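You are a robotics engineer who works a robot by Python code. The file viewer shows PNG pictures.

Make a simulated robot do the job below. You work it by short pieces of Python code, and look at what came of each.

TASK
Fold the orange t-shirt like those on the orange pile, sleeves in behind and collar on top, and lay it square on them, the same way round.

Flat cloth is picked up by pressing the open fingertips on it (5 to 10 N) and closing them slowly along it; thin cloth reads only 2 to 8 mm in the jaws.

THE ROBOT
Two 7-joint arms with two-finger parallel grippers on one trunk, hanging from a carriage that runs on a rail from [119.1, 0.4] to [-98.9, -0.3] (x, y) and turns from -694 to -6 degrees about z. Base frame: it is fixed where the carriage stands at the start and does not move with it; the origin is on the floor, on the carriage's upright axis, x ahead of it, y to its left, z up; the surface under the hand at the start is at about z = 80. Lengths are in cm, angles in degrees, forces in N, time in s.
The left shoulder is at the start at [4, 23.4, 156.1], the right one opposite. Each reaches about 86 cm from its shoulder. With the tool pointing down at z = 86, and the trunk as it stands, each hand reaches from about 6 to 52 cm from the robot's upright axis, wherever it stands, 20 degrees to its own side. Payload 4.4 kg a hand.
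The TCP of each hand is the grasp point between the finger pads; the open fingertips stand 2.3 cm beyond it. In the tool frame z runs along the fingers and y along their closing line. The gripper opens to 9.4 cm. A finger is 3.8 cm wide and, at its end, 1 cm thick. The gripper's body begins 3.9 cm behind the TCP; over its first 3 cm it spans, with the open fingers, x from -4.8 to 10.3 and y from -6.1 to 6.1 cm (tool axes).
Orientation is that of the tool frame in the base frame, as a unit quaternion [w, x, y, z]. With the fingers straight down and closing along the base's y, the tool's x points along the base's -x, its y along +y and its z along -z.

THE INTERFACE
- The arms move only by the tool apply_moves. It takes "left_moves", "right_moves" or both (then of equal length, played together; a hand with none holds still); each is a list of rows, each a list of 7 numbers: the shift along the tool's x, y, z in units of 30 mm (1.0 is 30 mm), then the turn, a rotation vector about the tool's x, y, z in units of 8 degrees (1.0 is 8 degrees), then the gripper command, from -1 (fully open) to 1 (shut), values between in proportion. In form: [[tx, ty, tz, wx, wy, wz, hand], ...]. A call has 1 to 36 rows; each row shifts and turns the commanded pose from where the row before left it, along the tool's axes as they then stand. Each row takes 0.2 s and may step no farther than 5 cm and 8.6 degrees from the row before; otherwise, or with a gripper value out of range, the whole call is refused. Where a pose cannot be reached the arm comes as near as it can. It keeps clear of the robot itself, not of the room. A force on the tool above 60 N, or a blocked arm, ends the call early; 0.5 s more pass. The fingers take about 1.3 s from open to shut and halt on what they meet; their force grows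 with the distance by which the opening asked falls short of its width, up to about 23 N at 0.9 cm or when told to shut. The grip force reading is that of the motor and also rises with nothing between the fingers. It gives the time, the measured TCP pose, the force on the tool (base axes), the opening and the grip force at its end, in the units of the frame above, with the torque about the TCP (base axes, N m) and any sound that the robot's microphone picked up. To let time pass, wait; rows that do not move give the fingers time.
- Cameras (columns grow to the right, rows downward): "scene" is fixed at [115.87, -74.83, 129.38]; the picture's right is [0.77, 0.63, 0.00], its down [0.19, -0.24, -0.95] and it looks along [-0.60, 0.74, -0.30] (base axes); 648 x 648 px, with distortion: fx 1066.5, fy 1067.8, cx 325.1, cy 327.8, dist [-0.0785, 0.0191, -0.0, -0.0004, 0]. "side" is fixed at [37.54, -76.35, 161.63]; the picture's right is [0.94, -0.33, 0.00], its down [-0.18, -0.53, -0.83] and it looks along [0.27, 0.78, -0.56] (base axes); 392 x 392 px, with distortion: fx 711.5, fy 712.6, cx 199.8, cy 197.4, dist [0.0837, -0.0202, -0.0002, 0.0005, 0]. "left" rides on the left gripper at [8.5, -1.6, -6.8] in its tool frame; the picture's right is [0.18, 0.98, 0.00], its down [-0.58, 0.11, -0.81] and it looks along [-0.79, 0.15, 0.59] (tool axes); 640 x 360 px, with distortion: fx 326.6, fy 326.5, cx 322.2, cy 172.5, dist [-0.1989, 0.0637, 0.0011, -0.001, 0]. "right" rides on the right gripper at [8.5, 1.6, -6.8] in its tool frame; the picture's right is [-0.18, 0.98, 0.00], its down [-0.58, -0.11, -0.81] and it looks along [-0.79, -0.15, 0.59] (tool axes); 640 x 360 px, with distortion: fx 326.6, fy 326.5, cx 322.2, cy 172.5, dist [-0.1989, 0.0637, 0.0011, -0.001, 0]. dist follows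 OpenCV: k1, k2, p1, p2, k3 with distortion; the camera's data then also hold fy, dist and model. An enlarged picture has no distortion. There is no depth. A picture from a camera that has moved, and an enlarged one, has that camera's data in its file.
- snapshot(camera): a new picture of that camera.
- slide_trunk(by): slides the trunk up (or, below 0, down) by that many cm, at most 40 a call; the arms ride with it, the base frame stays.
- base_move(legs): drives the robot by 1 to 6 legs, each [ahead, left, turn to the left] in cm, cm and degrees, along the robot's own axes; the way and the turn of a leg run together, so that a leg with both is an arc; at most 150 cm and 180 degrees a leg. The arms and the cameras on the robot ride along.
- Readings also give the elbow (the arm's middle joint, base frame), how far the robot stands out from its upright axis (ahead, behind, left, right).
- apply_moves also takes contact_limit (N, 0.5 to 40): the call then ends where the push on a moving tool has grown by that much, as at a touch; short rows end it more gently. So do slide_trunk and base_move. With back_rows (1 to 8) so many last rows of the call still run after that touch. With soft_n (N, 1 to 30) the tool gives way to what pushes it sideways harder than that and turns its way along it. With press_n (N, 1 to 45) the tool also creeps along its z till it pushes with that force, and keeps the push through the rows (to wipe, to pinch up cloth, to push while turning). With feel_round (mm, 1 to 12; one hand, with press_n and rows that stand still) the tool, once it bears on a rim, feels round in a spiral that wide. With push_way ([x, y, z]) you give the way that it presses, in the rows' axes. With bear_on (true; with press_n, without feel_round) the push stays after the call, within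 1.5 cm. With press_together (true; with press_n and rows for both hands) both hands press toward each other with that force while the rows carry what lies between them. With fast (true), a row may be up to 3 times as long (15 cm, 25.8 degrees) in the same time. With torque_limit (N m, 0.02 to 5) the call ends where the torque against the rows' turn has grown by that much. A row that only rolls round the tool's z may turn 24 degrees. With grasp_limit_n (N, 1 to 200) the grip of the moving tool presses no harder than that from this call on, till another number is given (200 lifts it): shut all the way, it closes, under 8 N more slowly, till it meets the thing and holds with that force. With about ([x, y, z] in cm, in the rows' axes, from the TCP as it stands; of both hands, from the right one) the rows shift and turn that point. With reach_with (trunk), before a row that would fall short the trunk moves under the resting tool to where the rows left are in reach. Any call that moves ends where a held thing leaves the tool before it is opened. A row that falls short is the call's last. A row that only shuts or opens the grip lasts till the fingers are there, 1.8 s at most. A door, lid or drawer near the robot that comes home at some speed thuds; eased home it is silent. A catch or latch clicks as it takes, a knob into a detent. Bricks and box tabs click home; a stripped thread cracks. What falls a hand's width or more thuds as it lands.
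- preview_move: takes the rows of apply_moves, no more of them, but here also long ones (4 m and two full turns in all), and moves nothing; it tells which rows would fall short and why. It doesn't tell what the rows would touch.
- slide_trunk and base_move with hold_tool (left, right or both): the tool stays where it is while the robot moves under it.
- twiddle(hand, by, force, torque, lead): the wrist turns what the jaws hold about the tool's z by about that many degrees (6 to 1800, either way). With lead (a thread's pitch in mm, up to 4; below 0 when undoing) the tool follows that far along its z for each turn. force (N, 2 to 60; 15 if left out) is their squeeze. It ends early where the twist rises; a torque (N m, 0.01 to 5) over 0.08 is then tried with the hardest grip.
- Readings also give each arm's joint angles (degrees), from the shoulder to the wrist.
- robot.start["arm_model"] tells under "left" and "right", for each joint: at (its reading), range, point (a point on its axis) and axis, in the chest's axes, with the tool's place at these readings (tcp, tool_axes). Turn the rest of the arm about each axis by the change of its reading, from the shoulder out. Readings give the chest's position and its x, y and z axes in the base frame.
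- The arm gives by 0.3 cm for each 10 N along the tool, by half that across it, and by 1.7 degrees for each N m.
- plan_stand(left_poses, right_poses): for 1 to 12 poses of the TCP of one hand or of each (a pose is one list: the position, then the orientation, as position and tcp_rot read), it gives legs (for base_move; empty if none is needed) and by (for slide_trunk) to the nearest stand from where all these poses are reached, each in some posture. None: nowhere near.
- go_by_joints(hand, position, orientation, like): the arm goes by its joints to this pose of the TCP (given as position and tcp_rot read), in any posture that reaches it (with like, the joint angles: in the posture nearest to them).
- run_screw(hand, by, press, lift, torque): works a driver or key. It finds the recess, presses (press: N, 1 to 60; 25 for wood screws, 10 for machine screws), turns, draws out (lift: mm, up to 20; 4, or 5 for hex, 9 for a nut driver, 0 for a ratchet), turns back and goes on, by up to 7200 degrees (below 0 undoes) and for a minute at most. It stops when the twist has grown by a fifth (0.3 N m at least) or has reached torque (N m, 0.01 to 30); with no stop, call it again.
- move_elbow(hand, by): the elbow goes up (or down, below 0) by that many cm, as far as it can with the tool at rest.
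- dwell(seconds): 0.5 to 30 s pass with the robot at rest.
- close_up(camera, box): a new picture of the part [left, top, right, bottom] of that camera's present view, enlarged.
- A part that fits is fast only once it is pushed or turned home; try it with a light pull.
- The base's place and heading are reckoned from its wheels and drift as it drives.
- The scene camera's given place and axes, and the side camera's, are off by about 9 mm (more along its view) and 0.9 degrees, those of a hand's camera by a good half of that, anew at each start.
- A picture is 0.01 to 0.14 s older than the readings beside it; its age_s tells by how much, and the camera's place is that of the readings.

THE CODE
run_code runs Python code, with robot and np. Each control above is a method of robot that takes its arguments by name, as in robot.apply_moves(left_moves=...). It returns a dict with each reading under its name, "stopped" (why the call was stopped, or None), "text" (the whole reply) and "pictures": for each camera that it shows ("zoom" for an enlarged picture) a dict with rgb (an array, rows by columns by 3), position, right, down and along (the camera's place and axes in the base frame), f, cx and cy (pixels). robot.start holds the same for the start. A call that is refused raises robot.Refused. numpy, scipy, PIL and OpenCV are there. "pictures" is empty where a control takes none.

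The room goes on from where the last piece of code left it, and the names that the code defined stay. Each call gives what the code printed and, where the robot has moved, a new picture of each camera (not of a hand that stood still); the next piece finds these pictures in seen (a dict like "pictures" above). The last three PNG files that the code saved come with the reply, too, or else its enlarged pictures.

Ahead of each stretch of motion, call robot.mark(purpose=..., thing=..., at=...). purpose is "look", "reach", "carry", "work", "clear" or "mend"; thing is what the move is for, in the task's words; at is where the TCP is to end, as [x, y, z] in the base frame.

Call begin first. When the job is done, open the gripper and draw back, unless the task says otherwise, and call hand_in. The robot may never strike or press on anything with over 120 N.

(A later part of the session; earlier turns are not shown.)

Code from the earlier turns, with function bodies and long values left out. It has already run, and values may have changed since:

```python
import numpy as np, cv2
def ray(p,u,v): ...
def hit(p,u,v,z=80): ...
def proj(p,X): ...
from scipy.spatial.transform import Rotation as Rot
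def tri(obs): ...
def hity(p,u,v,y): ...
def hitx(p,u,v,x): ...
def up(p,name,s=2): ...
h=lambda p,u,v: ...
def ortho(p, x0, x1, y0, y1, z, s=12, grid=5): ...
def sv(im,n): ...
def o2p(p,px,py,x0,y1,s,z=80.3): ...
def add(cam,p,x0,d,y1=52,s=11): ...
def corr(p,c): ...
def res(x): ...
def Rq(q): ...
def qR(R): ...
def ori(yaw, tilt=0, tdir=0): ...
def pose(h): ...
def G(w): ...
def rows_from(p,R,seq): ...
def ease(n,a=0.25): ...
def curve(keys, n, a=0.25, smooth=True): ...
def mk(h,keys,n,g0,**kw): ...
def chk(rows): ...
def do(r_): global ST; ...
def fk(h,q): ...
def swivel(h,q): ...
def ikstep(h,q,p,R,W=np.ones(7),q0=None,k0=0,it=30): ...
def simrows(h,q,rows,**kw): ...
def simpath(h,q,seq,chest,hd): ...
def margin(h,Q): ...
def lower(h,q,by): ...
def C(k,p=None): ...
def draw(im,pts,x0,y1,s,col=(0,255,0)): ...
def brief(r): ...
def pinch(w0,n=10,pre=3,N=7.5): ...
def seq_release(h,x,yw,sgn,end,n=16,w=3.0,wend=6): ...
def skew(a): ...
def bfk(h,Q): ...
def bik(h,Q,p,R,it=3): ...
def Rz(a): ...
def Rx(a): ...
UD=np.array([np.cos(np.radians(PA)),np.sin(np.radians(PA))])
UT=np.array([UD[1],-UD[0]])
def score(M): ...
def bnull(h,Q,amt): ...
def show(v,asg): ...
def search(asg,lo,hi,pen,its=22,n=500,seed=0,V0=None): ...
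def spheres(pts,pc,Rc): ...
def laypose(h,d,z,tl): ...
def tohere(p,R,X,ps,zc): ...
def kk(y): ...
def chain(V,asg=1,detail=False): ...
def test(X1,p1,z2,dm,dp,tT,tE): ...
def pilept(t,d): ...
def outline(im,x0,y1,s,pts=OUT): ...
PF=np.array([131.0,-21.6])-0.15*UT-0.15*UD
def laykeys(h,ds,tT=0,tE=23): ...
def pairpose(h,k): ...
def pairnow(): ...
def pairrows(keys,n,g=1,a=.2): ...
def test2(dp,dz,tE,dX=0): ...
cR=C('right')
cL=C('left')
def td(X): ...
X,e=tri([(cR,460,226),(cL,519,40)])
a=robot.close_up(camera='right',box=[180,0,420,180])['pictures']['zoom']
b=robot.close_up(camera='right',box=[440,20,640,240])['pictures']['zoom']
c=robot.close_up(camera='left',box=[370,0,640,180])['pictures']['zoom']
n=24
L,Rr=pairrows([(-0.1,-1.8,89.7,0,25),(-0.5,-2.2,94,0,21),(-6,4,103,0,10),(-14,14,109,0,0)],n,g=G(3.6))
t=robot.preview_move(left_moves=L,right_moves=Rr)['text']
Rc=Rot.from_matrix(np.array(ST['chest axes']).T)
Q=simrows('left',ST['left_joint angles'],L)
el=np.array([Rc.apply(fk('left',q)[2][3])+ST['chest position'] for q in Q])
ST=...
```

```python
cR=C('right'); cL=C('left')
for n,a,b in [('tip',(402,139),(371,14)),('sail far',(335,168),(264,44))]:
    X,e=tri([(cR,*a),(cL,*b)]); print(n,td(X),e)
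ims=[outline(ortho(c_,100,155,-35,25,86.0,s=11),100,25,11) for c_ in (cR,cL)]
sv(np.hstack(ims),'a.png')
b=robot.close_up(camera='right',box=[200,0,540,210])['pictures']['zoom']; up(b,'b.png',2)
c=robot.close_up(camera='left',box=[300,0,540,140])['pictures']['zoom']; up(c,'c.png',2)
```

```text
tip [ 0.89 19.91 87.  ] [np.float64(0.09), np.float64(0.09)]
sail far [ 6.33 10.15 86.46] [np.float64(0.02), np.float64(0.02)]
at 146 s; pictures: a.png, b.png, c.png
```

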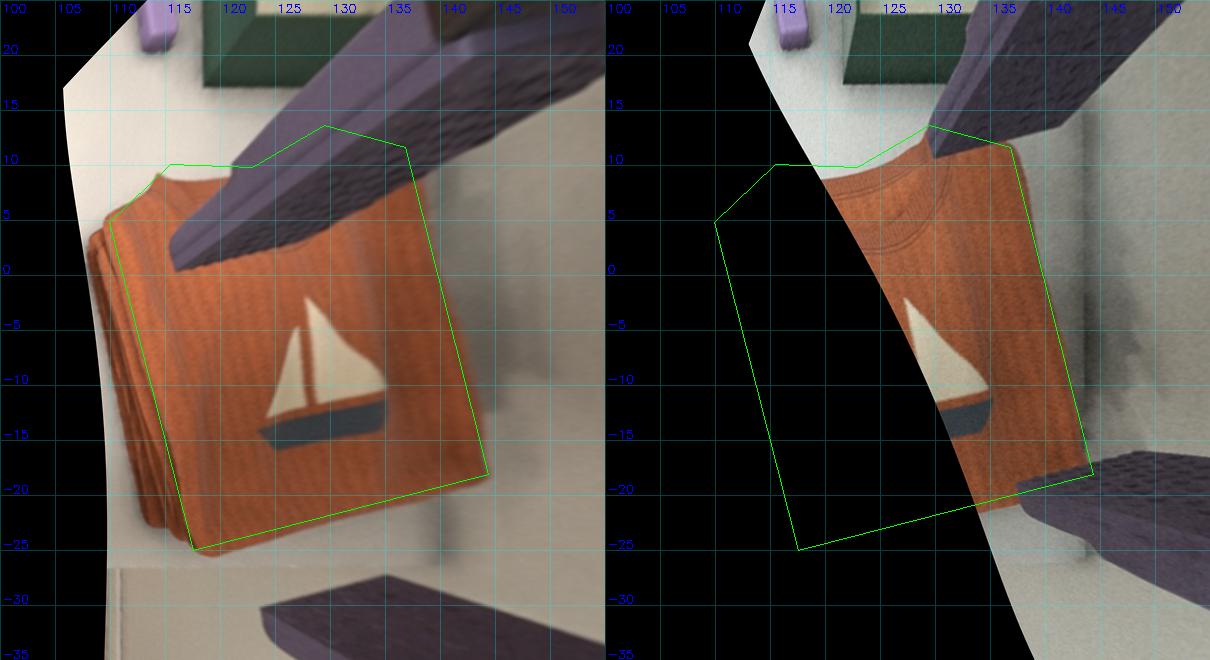

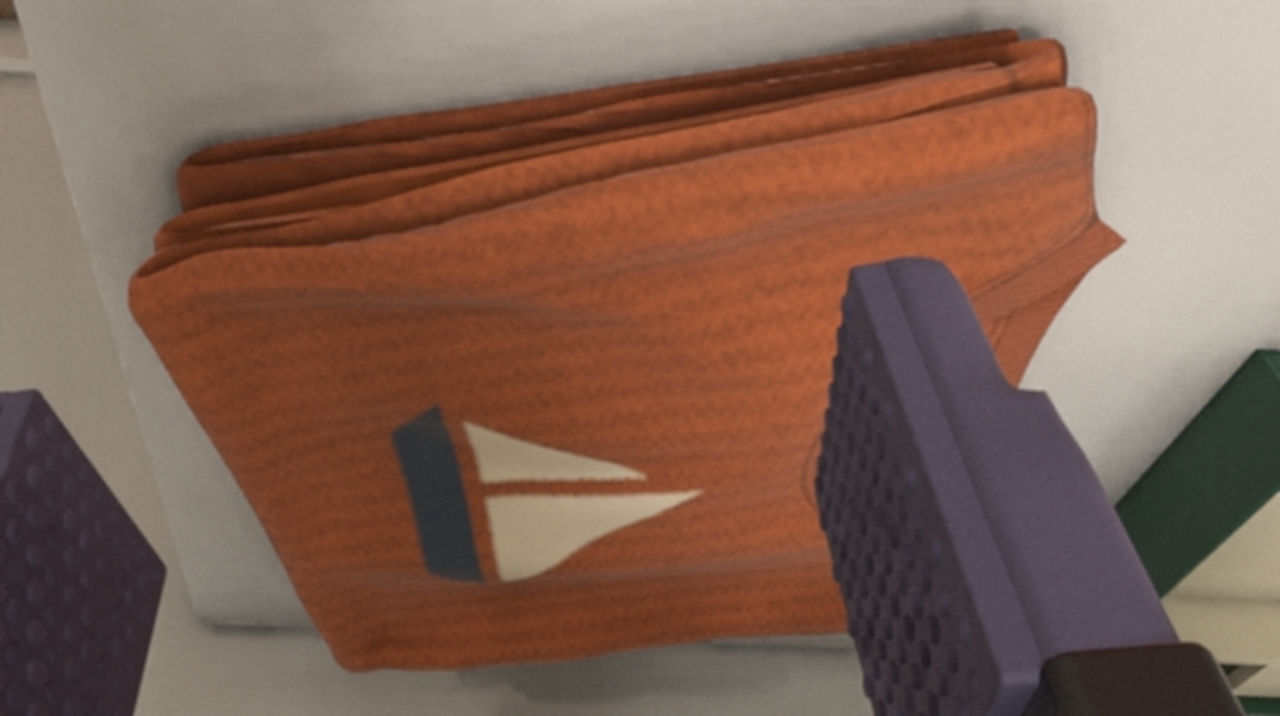

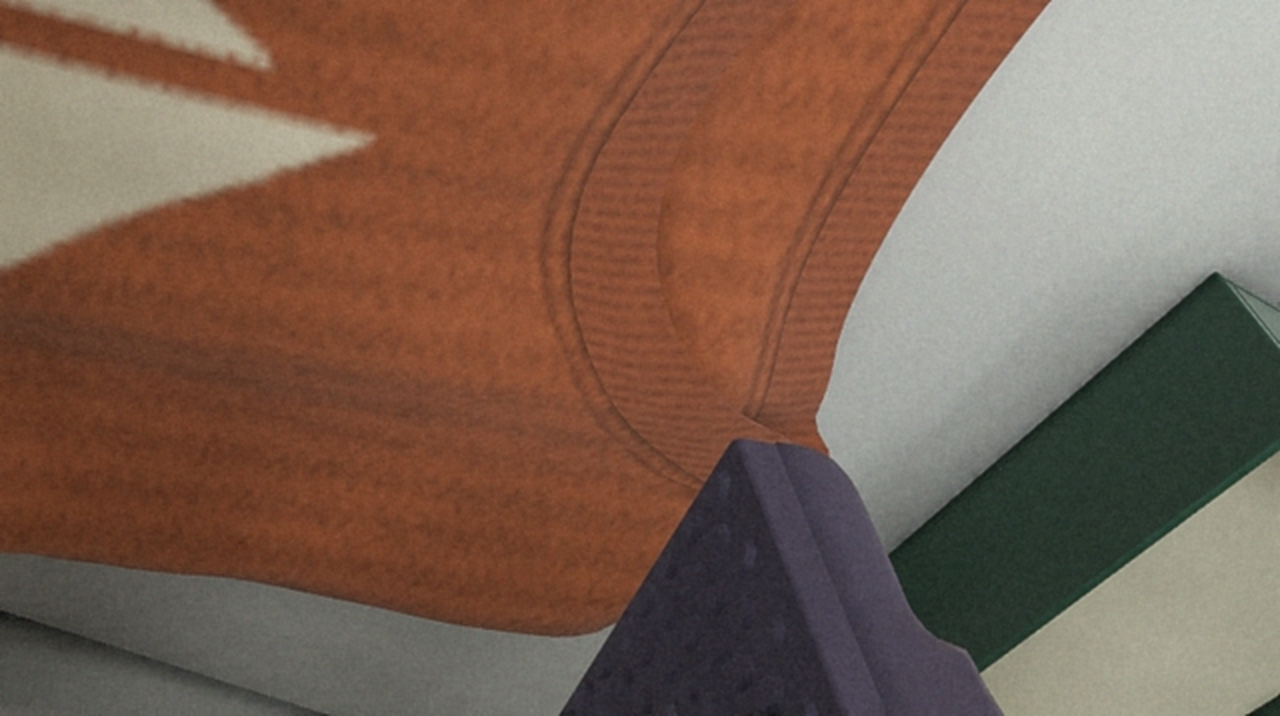

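Request:
hand_in()

```text
Handed in.
```

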